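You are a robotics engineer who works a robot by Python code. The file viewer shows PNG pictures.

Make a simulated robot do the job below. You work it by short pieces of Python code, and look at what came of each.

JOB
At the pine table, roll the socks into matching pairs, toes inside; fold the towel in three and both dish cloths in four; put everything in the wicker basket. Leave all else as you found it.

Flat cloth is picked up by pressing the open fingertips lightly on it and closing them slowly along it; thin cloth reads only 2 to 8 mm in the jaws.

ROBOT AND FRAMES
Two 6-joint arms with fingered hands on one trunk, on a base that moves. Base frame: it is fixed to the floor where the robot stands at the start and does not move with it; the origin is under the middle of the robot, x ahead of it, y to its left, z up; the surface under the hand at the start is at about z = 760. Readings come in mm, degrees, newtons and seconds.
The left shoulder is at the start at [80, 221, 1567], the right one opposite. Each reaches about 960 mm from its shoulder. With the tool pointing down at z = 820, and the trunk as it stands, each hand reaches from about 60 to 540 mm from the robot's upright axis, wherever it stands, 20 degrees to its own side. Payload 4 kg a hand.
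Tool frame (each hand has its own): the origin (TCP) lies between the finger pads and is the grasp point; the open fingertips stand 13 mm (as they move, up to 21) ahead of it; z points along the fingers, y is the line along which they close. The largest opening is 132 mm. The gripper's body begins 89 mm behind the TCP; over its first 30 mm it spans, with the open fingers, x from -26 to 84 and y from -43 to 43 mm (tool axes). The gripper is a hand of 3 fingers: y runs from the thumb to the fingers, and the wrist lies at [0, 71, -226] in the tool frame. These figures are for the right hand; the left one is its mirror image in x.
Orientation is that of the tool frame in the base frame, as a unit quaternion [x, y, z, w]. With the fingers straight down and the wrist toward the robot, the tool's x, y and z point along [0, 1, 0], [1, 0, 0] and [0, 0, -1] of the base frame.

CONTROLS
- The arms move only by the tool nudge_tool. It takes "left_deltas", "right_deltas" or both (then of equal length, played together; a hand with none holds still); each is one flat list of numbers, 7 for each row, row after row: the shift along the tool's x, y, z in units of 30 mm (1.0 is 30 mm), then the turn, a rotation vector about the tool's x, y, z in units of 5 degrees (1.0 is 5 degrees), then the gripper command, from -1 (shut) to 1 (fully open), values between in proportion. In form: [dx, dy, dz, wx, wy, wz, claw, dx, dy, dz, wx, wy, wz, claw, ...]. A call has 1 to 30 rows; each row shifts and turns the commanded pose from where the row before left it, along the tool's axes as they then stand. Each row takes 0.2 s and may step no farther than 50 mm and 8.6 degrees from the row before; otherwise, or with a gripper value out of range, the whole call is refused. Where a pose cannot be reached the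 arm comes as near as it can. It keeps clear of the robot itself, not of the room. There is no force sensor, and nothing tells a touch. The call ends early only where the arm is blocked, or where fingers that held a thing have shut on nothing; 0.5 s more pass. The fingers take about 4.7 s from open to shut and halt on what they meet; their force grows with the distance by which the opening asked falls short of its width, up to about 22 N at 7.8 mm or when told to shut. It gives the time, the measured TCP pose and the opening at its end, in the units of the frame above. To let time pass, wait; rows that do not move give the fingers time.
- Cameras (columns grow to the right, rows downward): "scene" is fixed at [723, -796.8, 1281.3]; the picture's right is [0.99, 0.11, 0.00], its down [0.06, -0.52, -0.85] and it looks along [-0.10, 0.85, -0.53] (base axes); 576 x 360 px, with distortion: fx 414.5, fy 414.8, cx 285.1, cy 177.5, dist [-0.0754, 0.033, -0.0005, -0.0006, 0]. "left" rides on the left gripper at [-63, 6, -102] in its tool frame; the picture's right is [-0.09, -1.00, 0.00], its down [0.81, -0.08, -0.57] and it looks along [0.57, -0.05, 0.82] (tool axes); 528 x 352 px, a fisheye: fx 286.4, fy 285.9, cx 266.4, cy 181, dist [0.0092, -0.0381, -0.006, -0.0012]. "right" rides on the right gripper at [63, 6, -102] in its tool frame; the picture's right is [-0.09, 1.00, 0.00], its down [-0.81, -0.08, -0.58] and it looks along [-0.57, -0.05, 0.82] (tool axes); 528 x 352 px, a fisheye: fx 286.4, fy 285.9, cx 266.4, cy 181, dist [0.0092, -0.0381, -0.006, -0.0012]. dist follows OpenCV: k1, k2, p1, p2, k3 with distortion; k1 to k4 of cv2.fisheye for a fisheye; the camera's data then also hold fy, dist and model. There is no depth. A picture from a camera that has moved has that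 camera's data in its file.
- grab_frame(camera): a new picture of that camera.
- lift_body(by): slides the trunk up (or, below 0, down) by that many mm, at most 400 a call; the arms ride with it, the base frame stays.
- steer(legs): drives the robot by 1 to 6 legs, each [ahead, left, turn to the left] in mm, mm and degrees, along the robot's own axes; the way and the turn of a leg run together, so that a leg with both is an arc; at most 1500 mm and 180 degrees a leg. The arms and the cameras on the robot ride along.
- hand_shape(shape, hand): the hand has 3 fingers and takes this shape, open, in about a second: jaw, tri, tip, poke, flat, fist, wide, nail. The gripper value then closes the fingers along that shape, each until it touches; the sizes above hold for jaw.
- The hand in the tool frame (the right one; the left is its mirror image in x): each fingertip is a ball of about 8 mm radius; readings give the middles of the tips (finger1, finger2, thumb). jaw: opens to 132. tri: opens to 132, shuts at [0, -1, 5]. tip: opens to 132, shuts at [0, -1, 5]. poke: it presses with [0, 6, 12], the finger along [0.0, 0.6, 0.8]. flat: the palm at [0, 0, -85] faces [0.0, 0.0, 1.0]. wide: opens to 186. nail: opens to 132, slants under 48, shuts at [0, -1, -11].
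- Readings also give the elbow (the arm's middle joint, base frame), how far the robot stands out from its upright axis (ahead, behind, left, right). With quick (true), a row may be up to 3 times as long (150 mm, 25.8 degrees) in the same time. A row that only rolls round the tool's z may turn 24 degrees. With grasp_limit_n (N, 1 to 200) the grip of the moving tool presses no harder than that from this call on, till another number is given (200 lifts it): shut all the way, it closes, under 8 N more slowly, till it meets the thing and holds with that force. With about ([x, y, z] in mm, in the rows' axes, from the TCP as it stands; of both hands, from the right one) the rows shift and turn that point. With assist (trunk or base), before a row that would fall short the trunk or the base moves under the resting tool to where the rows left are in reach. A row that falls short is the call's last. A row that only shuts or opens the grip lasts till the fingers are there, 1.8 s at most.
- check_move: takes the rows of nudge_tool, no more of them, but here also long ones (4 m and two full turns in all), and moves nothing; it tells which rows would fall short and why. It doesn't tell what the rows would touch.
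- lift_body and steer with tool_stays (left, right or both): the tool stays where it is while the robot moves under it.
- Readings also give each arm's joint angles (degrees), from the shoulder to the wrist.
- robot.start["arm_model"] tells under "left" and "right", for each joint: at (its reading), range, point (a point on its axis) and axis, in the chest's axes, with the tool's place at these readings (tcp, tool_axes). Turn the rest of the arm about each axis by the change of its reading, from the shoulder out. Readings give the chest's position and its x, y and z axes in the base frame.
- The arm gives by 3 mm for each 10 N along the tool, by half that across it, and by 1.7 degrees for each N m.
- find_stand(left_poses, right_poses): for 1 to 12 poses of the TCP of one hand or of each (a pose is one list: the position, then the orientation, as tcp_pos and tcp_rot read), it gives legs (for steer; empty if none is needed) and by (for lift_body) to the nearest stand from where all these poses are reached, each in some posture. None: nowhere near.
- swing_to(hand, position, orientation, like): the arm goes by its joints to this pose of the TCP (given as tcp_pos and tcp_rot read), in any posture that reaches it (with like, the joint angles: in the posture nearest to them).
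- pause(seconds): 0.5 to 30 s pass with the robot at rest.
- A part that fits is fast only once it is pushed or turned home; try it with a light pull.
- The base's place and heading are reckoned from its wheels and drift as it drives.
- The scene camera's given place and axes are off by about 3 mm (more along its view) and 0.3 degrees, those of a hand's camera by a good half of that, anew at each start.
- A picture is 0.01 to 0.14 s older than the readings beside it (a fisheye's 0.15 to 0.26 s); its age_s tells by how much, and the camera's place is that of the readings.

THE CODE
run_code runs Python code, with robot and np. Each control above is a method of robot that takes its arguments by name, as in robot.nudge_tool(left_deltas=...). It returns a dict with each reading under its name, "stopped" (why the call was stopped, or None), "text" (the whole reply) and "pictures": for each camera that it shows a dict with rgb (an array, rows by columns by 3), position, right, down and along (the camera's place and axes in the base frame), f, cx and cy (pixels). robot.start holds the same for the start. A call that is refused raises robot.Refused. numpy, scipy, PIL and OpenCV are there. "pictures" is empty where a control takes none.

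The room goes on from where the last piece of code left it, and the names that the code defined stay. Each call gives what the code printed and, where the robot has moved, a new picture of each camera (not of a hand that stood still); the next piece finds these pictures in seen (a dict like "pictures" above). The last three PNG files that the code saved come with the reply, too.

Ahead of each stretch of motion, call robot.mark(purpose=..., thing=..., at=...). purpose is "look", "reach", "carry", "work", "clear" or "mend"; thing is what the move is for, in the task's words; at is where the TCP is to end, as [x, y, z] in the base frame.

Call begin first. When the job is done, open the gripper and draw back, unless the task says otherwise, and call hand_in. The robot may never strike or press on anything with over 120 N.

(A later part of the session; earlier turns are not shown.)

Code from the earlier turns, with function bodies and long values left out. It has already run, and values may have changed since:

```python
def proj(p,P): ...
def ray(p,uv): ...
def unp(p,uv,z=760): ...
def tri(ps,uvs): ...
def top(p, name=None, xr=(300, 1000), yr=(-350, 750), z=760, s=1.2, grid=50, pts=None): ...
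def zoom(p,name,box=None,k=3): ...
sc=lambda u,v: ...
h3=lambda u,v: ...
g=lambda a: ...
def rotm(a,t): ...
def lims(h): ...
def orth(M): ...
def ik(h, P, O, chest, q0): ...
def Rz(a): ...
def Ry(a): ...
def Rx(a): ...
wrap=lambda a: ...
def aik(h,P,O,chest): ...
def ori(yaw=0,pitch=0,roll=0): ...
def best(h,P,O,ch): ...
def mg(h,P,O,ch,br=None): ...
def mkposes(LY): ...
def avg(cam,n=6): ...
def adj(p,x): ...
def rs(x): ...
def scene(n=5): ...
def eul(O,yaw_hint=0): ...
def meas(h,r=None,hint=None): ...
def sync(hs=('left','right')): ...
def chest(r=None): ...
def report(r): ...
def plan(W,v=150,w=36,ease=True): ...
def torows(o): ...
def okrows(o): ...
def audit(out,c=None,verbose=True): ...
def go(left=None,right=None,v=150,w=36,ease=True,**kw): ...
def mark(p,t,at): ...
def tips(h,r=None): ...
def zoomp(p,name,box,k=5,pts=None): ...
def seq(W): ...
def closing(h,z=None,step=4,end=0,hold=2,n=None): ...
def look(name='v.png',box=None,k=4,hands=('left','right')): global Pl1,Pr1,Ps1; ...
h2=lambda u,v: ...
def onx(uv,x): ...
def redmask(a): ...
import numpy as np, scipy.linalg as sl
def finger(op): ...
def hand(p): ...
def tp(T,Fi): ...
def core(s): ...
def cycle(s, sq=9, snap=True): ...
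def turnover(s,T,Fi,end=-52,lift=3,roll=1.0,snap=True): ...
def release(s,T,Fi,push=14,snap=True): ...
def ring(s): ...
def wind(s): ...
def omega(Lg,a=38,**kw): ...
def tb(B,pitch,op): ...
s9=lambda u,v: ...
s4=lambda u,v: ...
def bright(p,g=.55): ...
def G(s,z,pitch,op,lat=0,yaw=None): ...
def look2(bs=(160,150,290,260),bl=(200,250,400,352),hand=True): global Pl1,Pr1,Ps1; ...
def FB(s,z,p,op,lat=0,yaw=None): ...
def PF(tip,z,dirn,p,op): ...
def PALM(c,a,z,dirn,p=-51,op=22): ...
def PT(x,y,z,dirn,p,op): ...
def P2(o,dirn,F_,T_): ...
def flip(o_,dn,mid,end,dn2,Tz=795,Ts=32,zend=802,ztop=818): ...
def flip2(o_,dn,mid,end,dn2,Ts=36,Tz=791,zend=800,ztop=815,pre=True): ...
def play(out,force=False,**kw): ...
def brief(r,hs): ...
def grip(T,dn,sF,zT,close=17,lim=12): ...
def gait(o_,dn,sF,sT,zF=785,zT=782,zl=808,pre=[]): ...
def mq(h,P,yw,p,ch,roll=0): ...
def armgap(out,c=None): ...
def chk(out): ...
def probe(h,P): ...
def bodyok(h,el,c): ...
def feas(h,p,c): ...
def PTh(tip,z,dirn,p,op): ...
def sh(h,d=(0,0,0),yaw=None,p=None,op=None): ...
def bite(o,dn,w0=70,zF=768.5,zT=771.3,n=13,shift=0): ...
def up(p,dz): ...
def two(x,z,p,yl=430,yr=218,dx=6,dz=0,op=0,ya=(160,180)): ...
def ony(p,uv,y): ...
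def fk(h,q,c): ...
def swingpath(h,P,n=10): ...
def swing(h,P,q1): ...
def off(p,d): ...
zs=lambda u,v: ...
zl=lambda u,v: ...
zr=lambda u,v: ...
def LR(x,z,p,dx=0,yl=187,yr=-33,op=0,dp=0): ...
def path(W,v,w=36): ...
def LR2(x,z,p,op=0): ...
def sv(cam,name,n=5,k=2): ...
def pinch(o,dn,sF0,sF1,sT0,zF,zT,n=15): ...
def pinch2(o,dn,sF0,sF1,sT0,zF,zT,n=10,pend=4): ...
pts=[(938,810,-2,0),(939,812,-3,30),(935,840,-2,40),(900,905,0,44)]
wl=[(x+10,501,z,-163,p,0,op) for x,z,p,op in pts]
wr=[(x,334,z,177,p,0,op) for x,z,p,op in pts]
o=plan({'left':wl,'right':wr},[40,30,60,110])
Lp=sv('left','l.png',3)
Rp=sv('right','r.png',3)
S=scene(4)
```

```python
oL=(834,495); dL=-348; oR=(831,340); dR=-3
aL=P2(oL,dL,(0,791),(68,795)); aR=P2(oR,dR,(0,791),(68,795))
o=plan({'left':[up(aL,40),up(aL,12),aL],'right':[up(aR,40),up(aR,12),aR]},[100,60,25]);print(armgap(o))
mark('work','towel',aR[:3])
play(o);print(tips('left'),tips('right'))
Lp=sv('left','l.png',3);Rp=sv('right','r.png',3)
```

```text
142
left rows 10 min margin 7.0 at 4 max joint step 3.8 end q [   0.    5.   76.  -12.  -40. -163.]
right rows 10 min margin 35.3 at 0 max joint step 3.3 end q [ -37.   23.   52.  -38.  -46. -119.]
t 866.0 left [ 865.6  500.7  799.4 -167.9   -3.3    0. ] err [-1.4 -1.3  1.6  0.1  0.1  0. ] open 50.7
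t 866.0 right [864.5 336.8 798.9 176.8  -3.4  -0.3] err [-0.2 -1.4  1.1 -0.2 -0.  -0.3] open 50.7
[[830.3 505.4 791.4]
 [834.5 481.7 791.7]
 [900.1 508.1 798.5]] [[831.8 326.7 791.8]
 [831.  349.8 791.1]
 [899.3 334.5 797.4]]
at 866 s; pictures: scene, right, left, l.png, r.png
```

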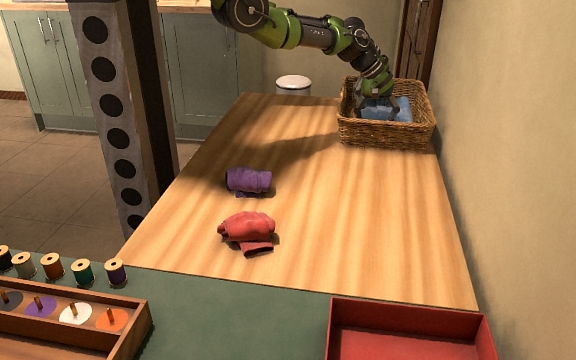

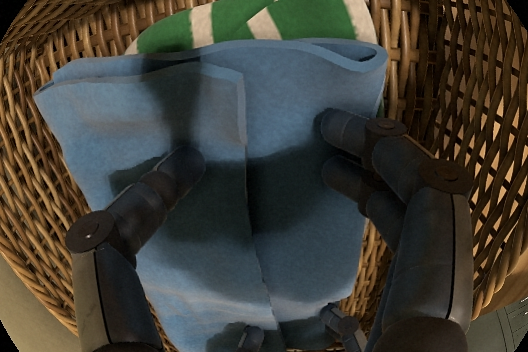

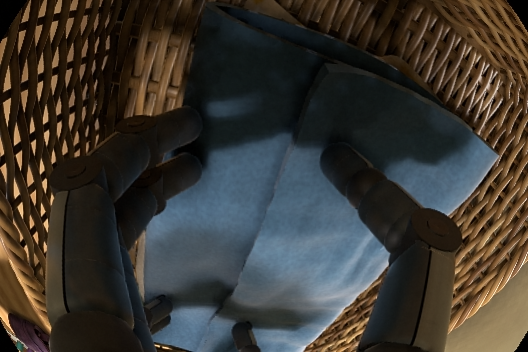

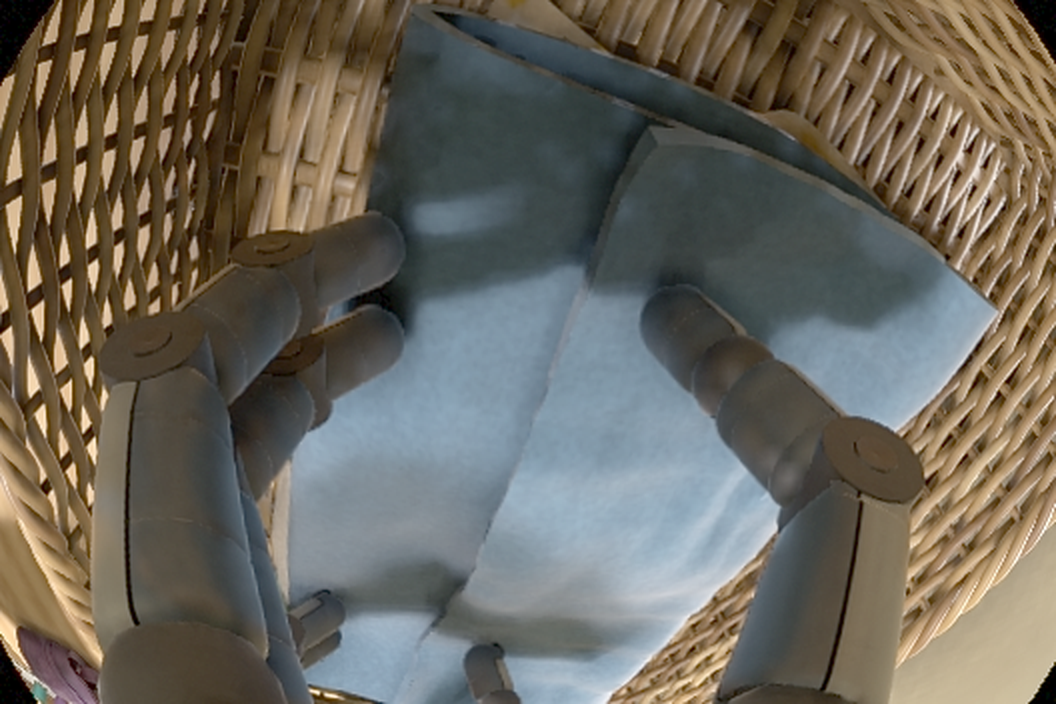

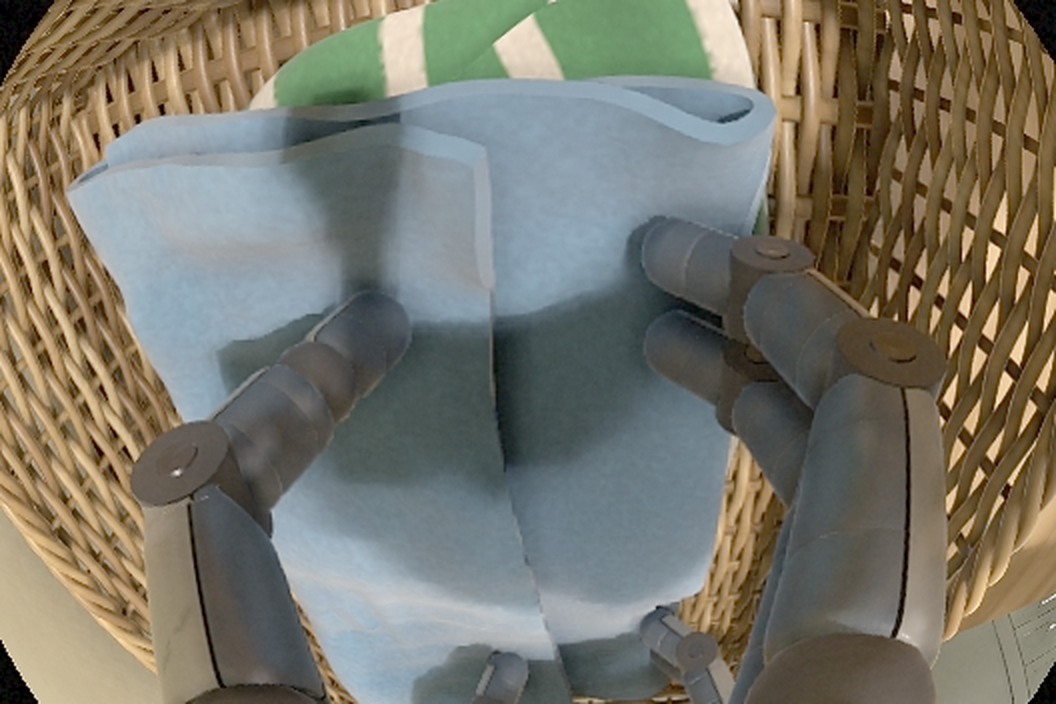

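```python
zF,zT=787.5,791.0
aL=P2(oL,dL,(0,zF),(68,zT)); aR=P2(oR,dR,(0,zF),(68,zT))
play(seq({'left':[aL,aL],'right':[aR,aR]}));print(tips('left'),tips('right'))
```

```text
left rows 2 min margin 9.1 at 1 max joint step 1.0 end q [   0.    6.   75.  -12.  -39. -163.]
right rows 2 min margin 38.5 at 1 max joint step 1.4 end q [ -37.   24.   50.  -38.  -46. -119.]
t 867.0 left [ 865.5  500.9  796.1 -167.9   -2.8   -0. ] err [-1.5 -1.1  2.1  0.1  0.2 -0. ] open 51.2
t 867.0 right [864.3 336.4 795.6 176.9  -2.9  -0.1] err [-0.4 -1.8  1.6 -0.1  0.  -0.1] open 53.3
[[830.2 505.6 788.4]
 [835.  482.1 788.5]
 [900.  508.3 794.9]] [[830.5 326.2 788.2]
 [831.2 350.3 789.2]
 [899.1 334.1 793.8]]
at 867 s; pictures: scene, right, left
```

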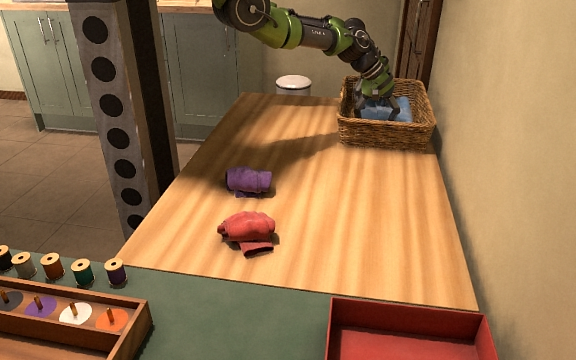

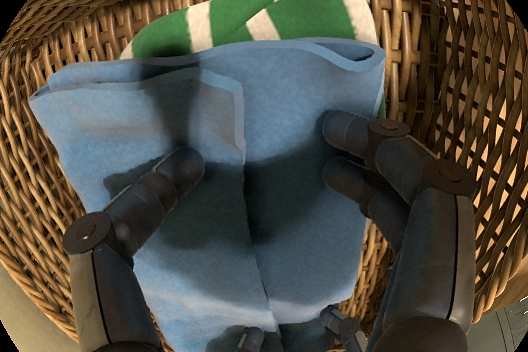

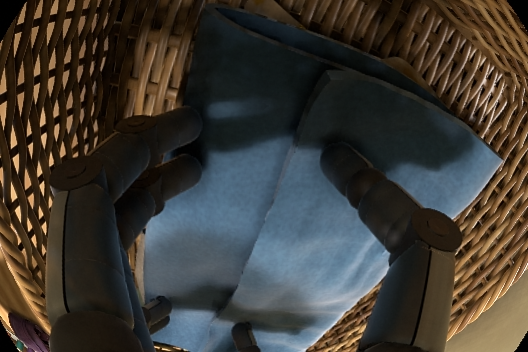

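```python
zF,zT=786.8,790.0
ws=np.linspace(68,50,7)[1:]
play(seq({'left':[P2(oL,dL,(0,zF),(w,zT)) for w in ws],'right':[P2(oR,dR,(0,zF),(w,zT)) for w in ws]}));print(tips('left'),tips('right'))
Lp=sv('left','l.png',3);Rp=sv('right','r.png',3)
```

```text
left rows 6 min margin 9.1 at 0 max joint step 0.4 end q [   0.    4.   77.  -12.  -39. -162.]
right rows 6 min margin 38.4 at 0 max joint step 0.5 end q [ -38.   22.   53.  -39.  -46. -118.]
t 869.0 left [ 856.9  498.9  794.9 -167.9   -3.6    0.1] err [-1.3 -1.2  1.7  0.1  0.1  0.1] open 35.6
t 869.0 right [855.4 337.5 794.9 176.8  -3.8  -0.2] err [-0.3 -1.2  1.7 -0.2 -0.1 -0.2] open 33.0
[[830.9 505.5 788.4]
 [835.6 481.9 788.6]
 [883.4 504.7 791.6]] [[831.3 326.5 788.8]
 [832.4 350.3 788.5]
 [882.6 336.5 792. ]]
at 870 s; pictures: scene, right, left, l.png, r.png
```

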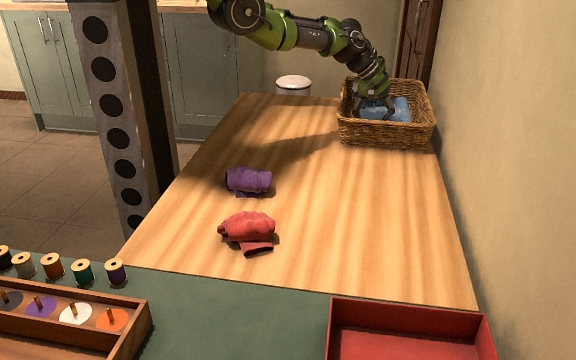

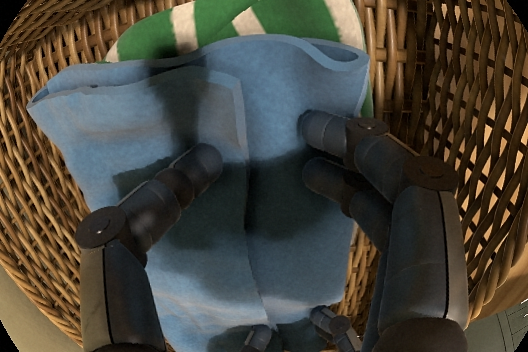

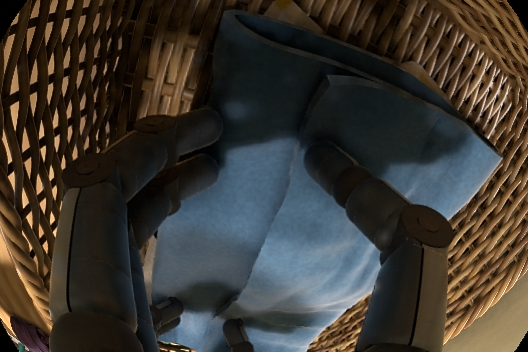

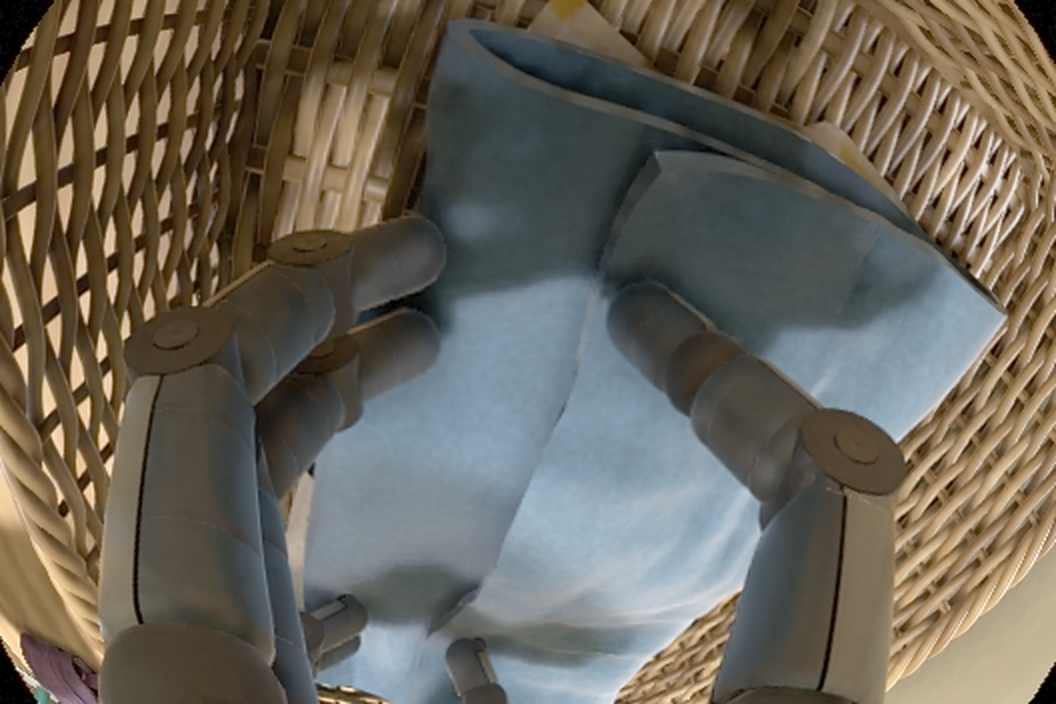

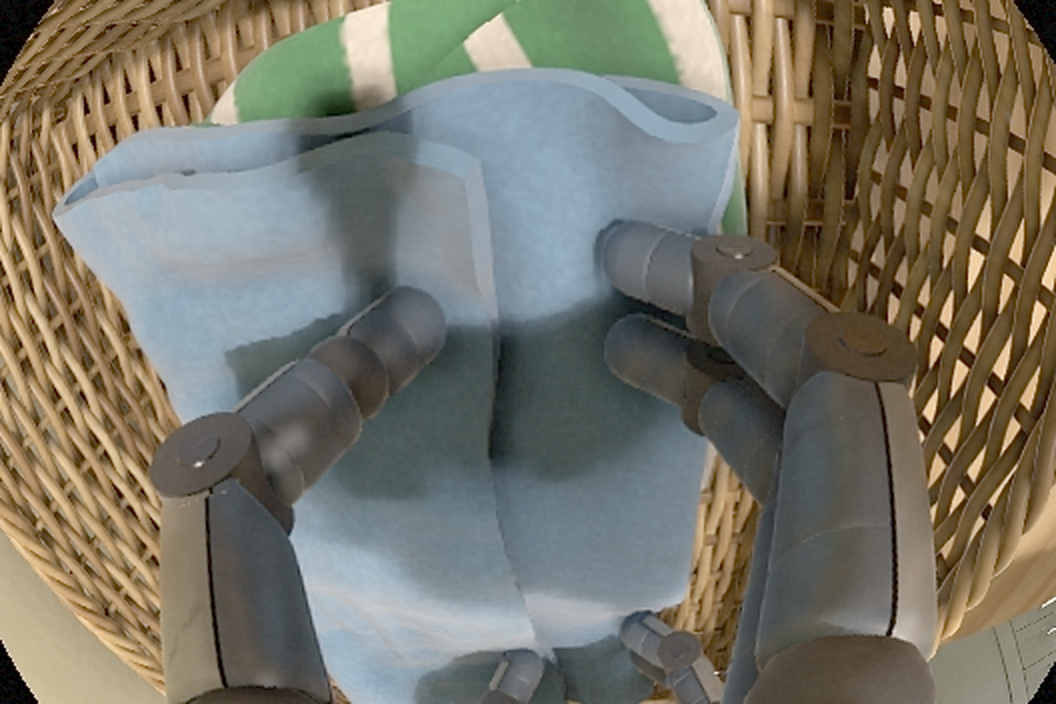

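```python
print('flap corner -y',unp(Rp,(238,79),803),'far corner',unp(Rp,(27,107),798),'near',unp(Rp,(369,57),790),'inner edge',unp(Rp,(47,86),790))
print('flap corner +y',unp(Lp,(328,76),800),'far corner',unp(Lp,(502,157),803),'near',unp(Lp,(225,12),792))
top(bright(Rp),'a.png',(780,1000),(250,470),z=795,s=4,grid=20)
top(bright(Lp),'b.png',(780,1000),(370,590),z=795,s=4,grid=20)
```

```text
flap corner -y [[858. 298. 803.]] far corner [[971.1 284.9 798. ]] near [[810.8 297.4 790. ]] inner edge [[957.7 280.3 790. ]]
flap corner +y [[866.  542.3 800. ]] far corner [[978.4 543.8 803. ]] near [[825.2 553.1 792. ]]
at 870 s; pictures: a.png, b.png
```

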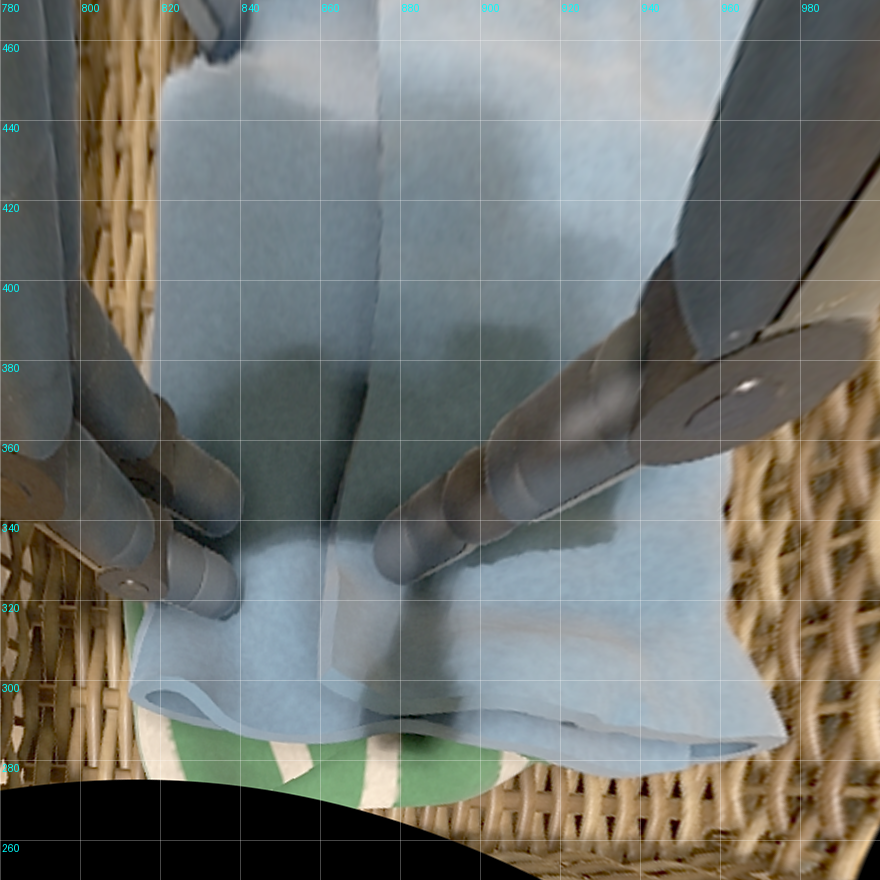

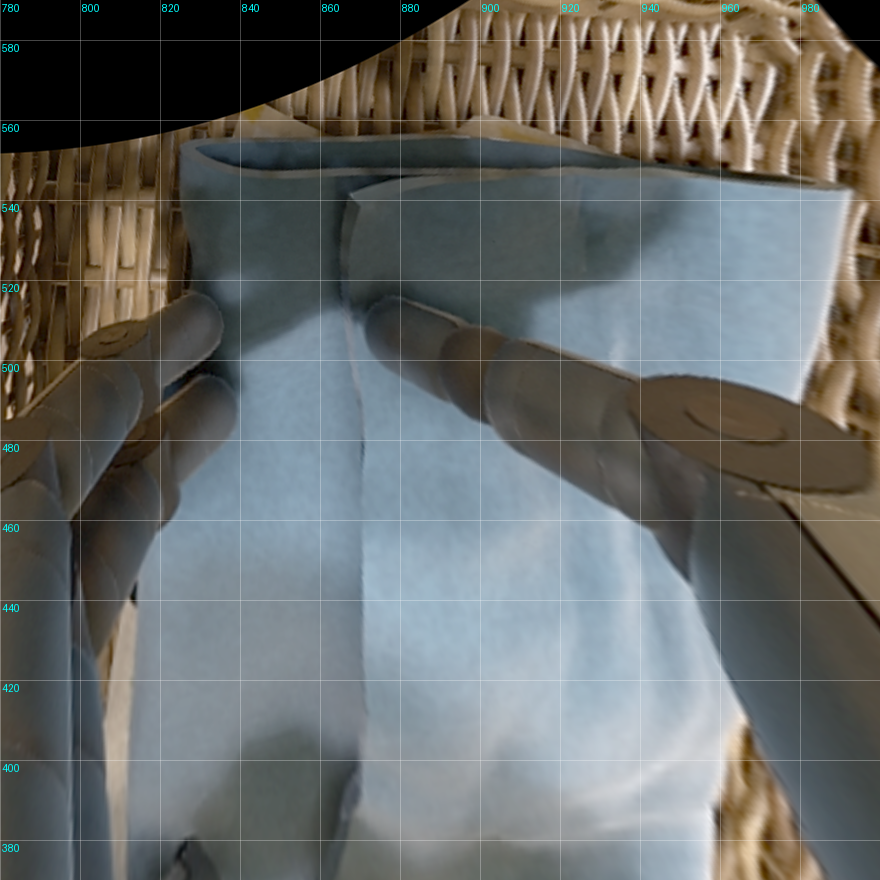

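```python
zF,zT=786.3,787.3
ws=np.r_[50,50,np.linspace(50,28,8)[1:]]
play(seq({'left':[P2(oL,dL,(0,zF),(w,zT)) for w in ws],'right':[P2(oR,dR,(0,zF),(w,zT)) for w in ws]}));print(tips('left'),tips('right'))
Lp=sv('left','l.png',3);Rp=sv('right','r.png',3)
print('flap');S=scene(4);zoomp(bright(S),'a.png',(320,50,450,160),7)
```

```text
left rows 9 min margin 8.5 at 1 max joint step 2.4 end q [  -0.    3.   78.  -12.  -41. -163.]
right rows 9 min margin 38.9 at 1 max joint step 3.1 end q [ -38.   21.   54.  -37.  -48. -119.]
t 872.0 left [ 846.2  496.8  794.  -167.9   -2.1   -0.4] err [-1.3 -1.1  2.4  0.1 -0.  -0.4] open 10.1
t 872.0 right [845.2 337.9 794.1 176.9  -1.9  -0.3] err [ 0.4 -1.4  2.5 -0.1  0.2 -0.3] open 13.8
[[833.5 505.8 789.4]
 [837.8 483.2 789.1]
 [855.9 499.2 792.3]] [[833.2 326.1 790.1]
 [835.  350.9 789.3]
 [856.3 337.8 792.4]]
flap
at 872 s; pictures: scene, right, left, l.png, r.png, a.png
```

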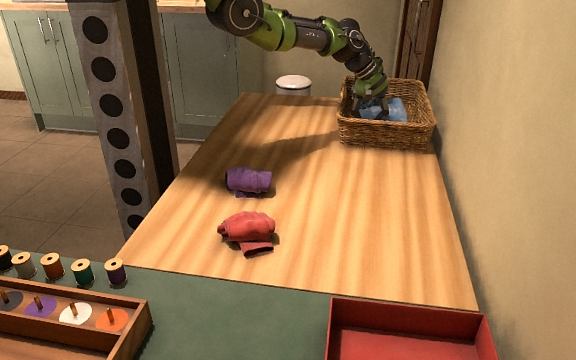

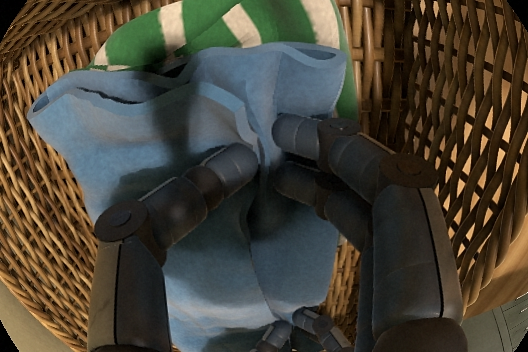

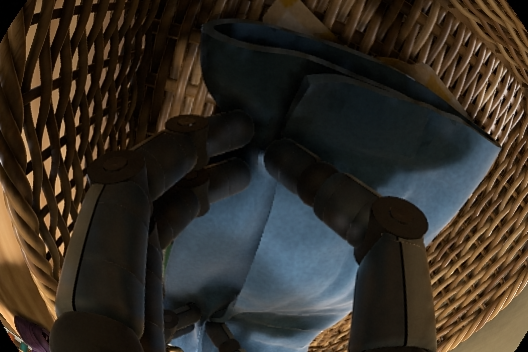

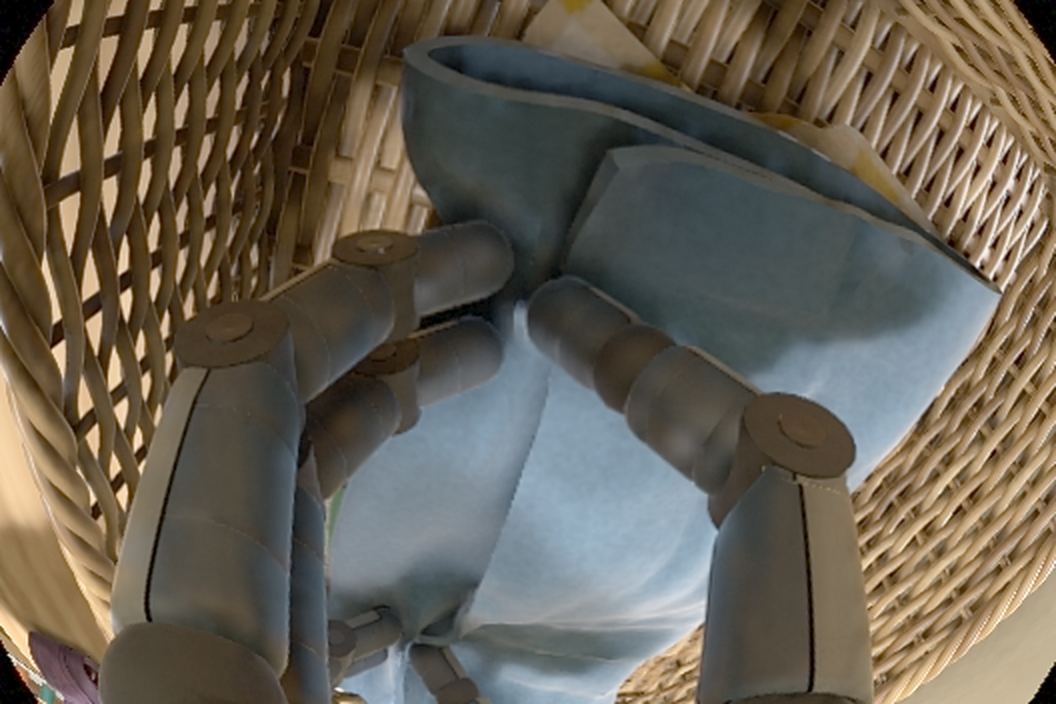

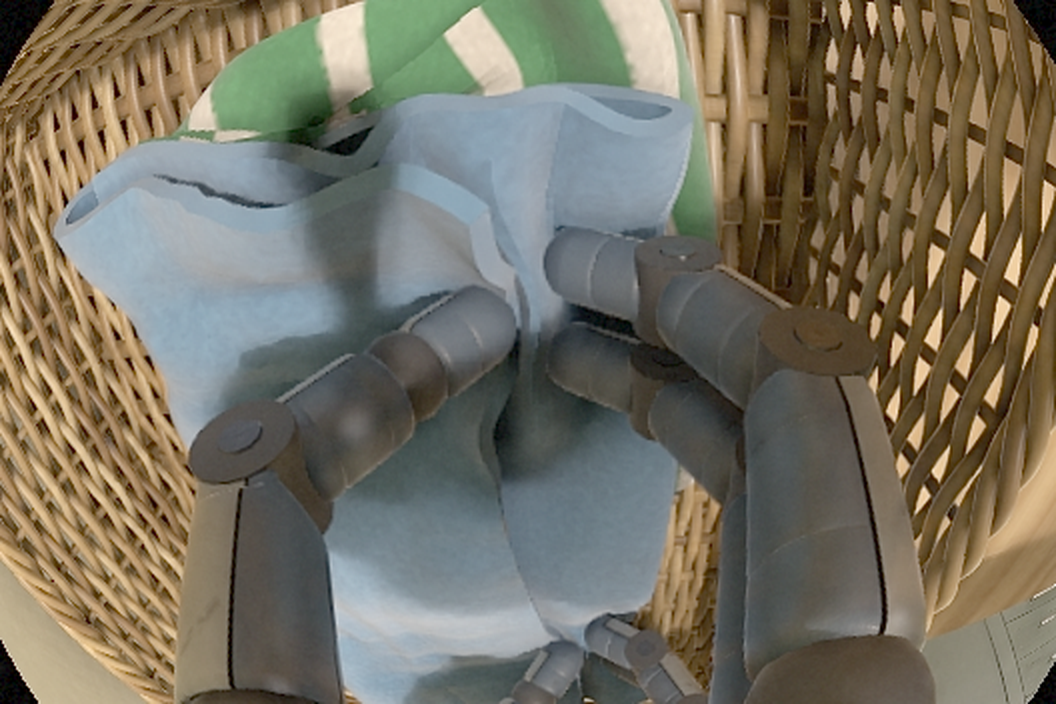

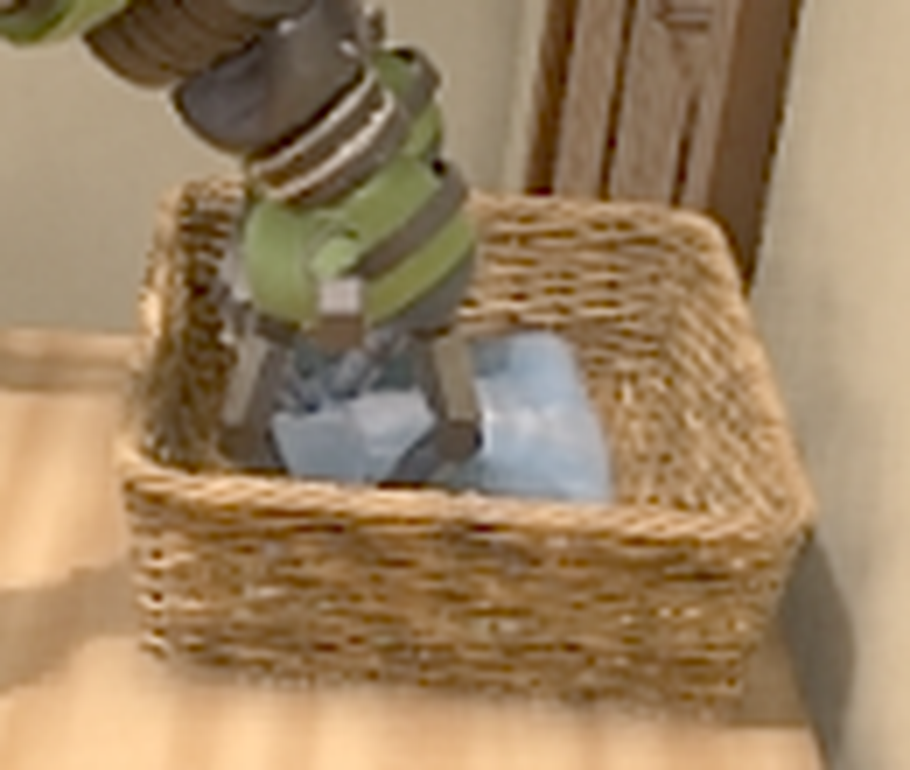

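```python
sl=[(-2,28),(-4,28),(-6,29),(-7,30)]; sr=[(-3,28),(-6,28),(-9,28),(-12,28)]
play(seq({'left':[P2(oL,dL,(a,786.5),(b,787.5)) for a,b in sl],'right':[P2(oR,dR,(a,786.5),(b,787.5)) for a,b in sr]}))
mark('clear','towel',(880,330,900))
go(left=[sh('left',(3,0,25),op=28),(880,500,895,-166,0,0,40)],right=[sh('right',(3,0,25),op=30),(872,330,895,177,0,0,44)],v=[60,110])
Lp=sv('left','l.png',3);Rp=sv('right','r.png',3)
top(bright(Rp),'a.png',(760,1020),(240,620),z=800,s=2.5,grid=20)
```

```text
left rows 4 min margin 9.1 at 4 max joint step 0.2 end q [  -0.    3.   78.  -11.  -41. -163.]
right rows 4 min margin 42.2 at 0 max joint step 0.3 end q [ -38.   20.   55.  -36.  -49. -120.]
t 873.9 left [ 844.   496.8  793.5 -167.9   -1.7   -0.3] err [-1.1 -0.6  1.7  0.1 -0.1 -0.3] open 21.6
t 873.9 right [838.9 338.3 793.8 176.9  -1.5  -0.2] err [ 0.  -1.3  2.  -0.1 -0.  -0.2] open 25.5
left rows 7 min margin 7.2 at 6 max joint step 4.1 end q [   0.    8.   90.  -10.  -59. -165.]
right rows 7 min margin 36.3 at 7 max joint step 3.4 end q [ -35.   21.   72.  -27.  -63. -136.]
t 876.0 left [ 879.   498.8  896.6 -166.    -0.1    0.1] err [-1.  -1.2  1.6 -0.  -0.1  0.1] open 40.3
t 876.0 right [871.3 328.2 895.6 176.9  -0.2   0.1] err [-0.7 -1.8  0.6 -0.1 -0.2  0.1] open 42.9
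at 876 s; pictures: scene, right, left, l.png, r.png, a.png
```

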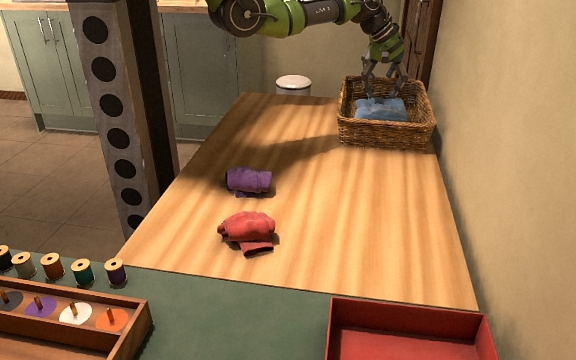

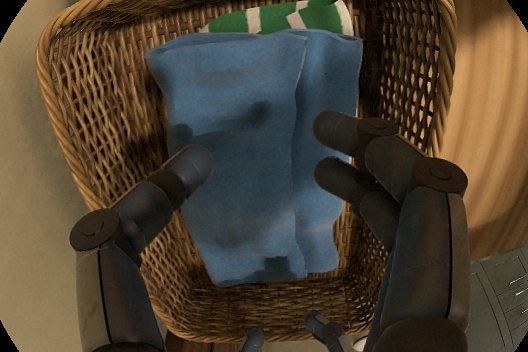

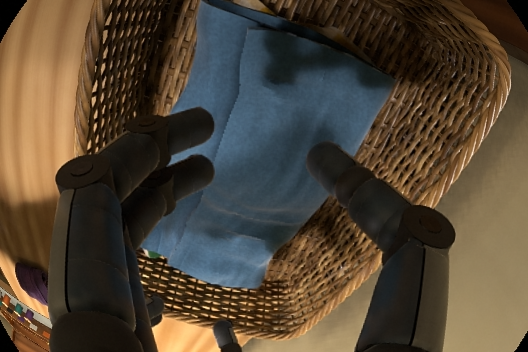

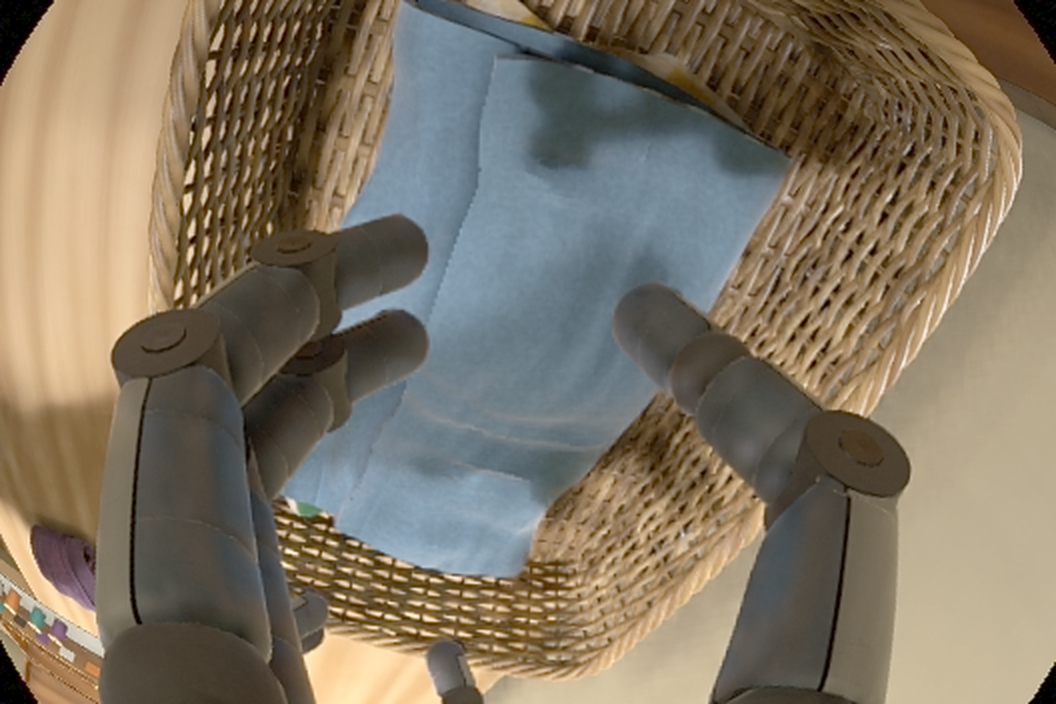

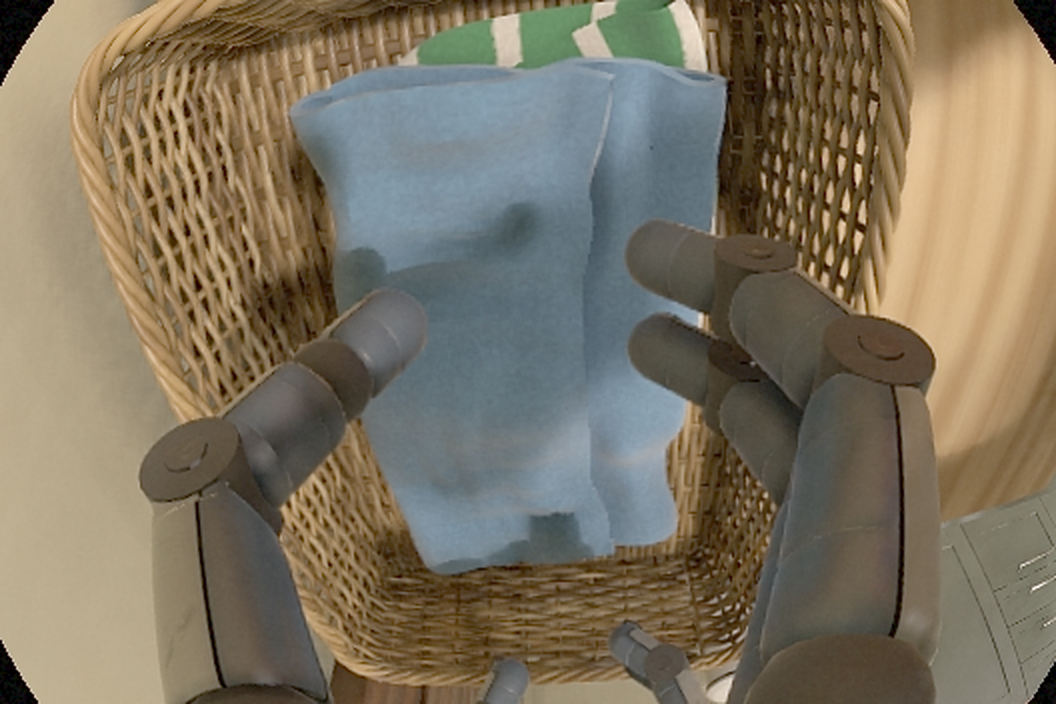

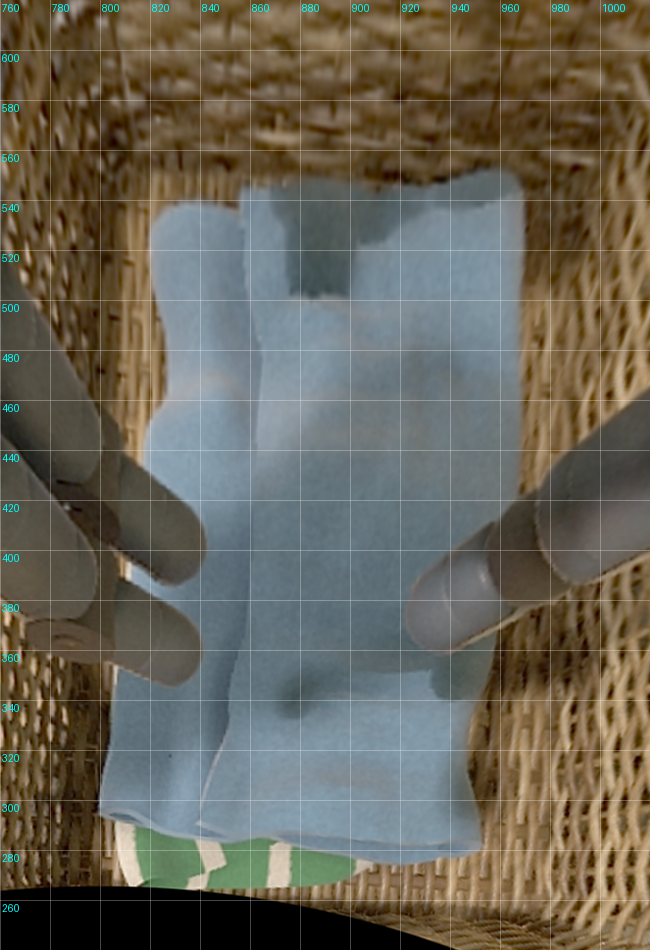

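```python
S=scene(12)
zoomp(bright(S,0.7),'a.png',(205,155,295,265),9)
top(bright(S,0.7),'b.png',(460,700),(-260,100),z=762,s=2.6,grid=20)
c=chest()
for h,P in [('right',(555,10,780,105,0)),('right',(555,10,900,105,10)),('right',(590,-165,780,119,0)),('right',(590,-165,900,119,5)),('right',(885,350,835,177,0)),('right',(885,350,835,135,0)),('right',(885,340,835,100,10)),('right',(885,470,835,177,0)),('left',(555,10,780,-255,0)),('left',(555,10,780,-75,0)),('left',(555,10,900,-75,10)),('left',(885,490,835,-93,0))]:
    print(h,P,feas(h,P+(0,0),c))
```

```text
right (555, 10, 780, 105, 0) (35, 75)
right (555, 10, 900, 105, 10) (18, 36)
right (590, -165, 780, 119, 0) (26, -34)
right (590, -165, 900, 119, 5) (14, -35)
right (885, 350, 835, 177, 0) (41, 101)
right (885, 350, 835, 135, 0) (18, 54)
right (885, 340, 835, 100, 10) (-99, -99)
right (885, 470, 835, 177, 0) (-99, -99)
left (555, 10, 780, -255, 0) (3, 126)
left (555, 10, 780, -75, 0) (-99, -99)
left (555, 10, 900, -75, 10) (-9, 45)
left (885, 490, 835, -93, 0) (28, 198)
at 876 s; pictures: a.png, b.png
```

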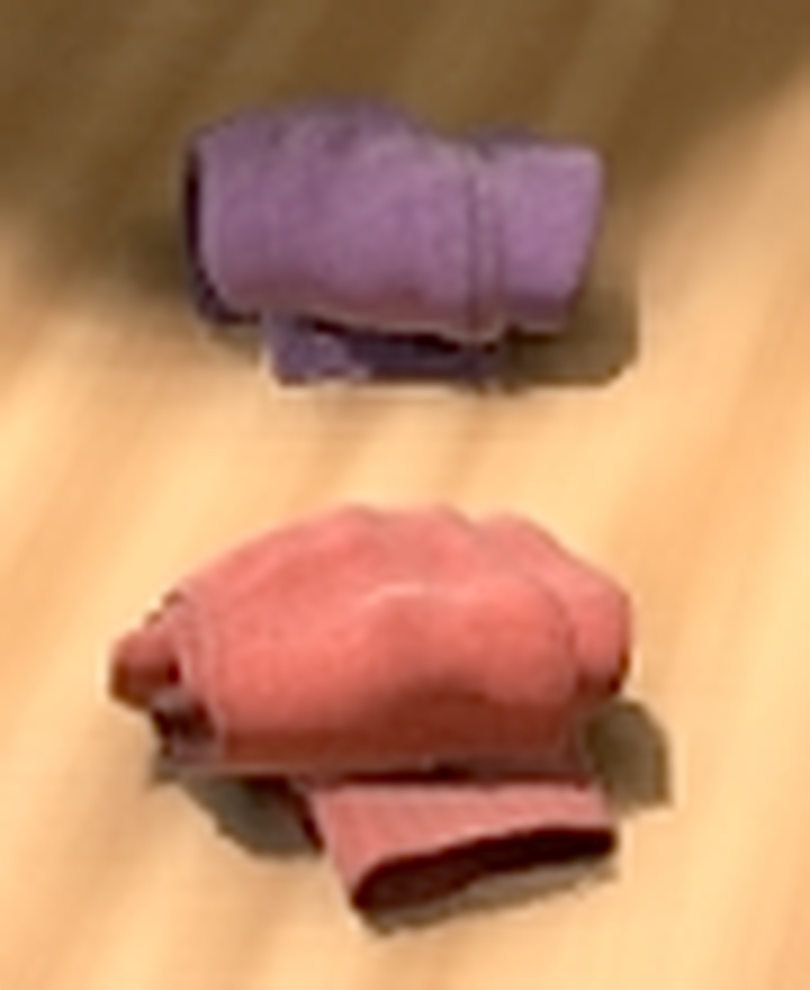

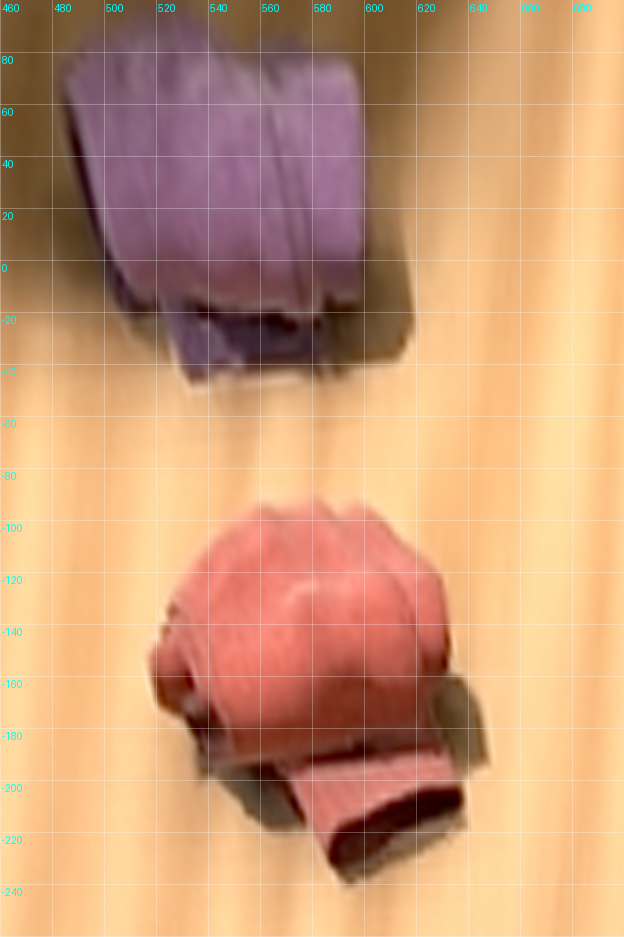

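```python
for dz in (0,-50):
  c2=(c[0]+[0,0,dz],c[1]);print('trunk',dz)
  for P in [(590,-165,780,119,0),(590,-165,780,119,10),(590,-165,780,119,18),(590,-165,780,110,10),(590,-165,950,119,15),(555,10,780,105,0),(555,10,830,105,3),(600,60,960,130,10),(885,440,835,177,0),(885,440,835,177,-8),(885,440,835,185,-5),(930,440,900,180,-8),(885,325,835,177,0)]:
    s=aik('right',P[:3],ori(P[3],P[4],0),c2)
    print(P,feas('right',P+(0,0),c2),np.round(s[0][2]) if s else None)
  print([feas('left',P+(0,0),c2) for P in [(720,660,950,-135,0),(760,650,950,-140,0),(680,620,950,-130,0)]])
```

```text
trunk 0
(590, -165, 780, 119, 0) (26, -34) [ 300.  101. 1111.]
(590, -165, 780, 119, 10) (16, 6) [ 328.   84. 1103.]
(590, -165, 780, 119, 18) (11, 25) [ 352.   66. 1099.]
(590, -165, 780, 110, 10) (27, 9) [ 329.   82. 1103.]
(590, -165, 950, 119, 15) (8, 18) [ 343.   73. 1100.]
(555, 10, 780, 105, 0) (35, 75) [ 229.   -8. 1132.]
(555, 10, 830, 105, 3) (31, 66) [ 212.    0. 1139.]
(600, 60, 960, 130, 10) (12, 63) [ 254.    3. 1120.]
(885, 440, 835, 177, 0) (-99, -99) None
(885, 440, 835, 177, -8) (17, 31) [ 571.  228. 1209.]
(885, 440, 835, 185, -5) (20, 42) [ 572.  217. 1202.]
(930, 440, 900, 180, -8) (27, 41) [ 585.  218. 1213.]
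(885, 325, 835, 177, 0) (42, 117) [ 539.  141. 1147.]
[(12, 50), (11, 61), (22, 30)]
trunk -50
(590, -165, 780, 119, 0) (22, -41) [ 291.  109. 1065.]
(590, -165, 780, 119, 10) (14, -5) [ 322.   91. 1055.]
(590, -165, 780, 119, 18) (10, 19) [ 345.   72. 1050.]
(590, -165, 780, 110, 10) (25, -2) [ 322.   88. 1055.]
(590, -165, 950, 119, 15) (7, 31) [ 356.   60. 1048.]
(555, 10, 780, 105, 0) (31, 78) [ 215.  -12. 1089.]
(555, 10, 830, 105, 3) (22, 67) [ 204.   -1. 1093.]
(600, 60, 960, 130, 10) (5, 59) [ 271.    8. 1064.]
(885, 440, 835, 177, 0) (30, 43) [ 574.  216. 1153.]
(885, 440, 835, 177, -8) (37, 52) [ 550.  206. 1132.]
(885, 440, 835, 185, -5) (38, 60) [ 554.  199. 1130.]
(930, 440, 900, 180, -8) (40, 49) [ 575.  210. 1150.]
(885, 325, 835, 177, 0) (36, 123) [ 531.  136. 1091.]
[(10, 56), (9, 67), (16, 40)]
at 876 s; pictures: none, as the robot has not moved
```

```python
wr=[(770,230,925,158,0,0,70),(630,80,900,122,0,0,100),(556,8,850,103,0,0,110)]
wl=[(840,550,935,-156,0,0,40),(790,610,950,-146,0,0,40),(765,640,950,-140,0,0,40)]
o=plan({'left':wl,'right':wr},[170,170,120]);print(armgap(o))
mark('reach','purple socks',wr[-1][:3])
play(o)
Rp=sv('right','r.png',4)
top(bright(Rp),'a.png',(460,680),(-90,110),z=785,s=4.4,grid=20)
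S=scene(4);zoomp(bright(S,0.7),'b.png',(205,130,295,220),9)
```

```text
150
left rows 17 min margin 7.2 at 0 max joint step 2.8 end q [  19.   -3.  112.  -14.  -72. -160.]
right rows 17 min margin 22.0 at 12 max joint step 7.1 end q [-14. -34. 119. -40. -88. -86.]
t 880.4 left [ 763.5  638.6  951.8 -140.1   -0.2   -0.2] err [-1.5 -1.4  1.8 -0.1 -0.2 -0.2] open 40.6
t 880.4 right [556.    5.9 849.2 103.    0.5  -0.1] err [ 0.  -2.1 -0.8 -0.   0.5 -0.1] open 112.6
at 880 s; pictures: scene, right, left, r.png, a.png, b.png
```

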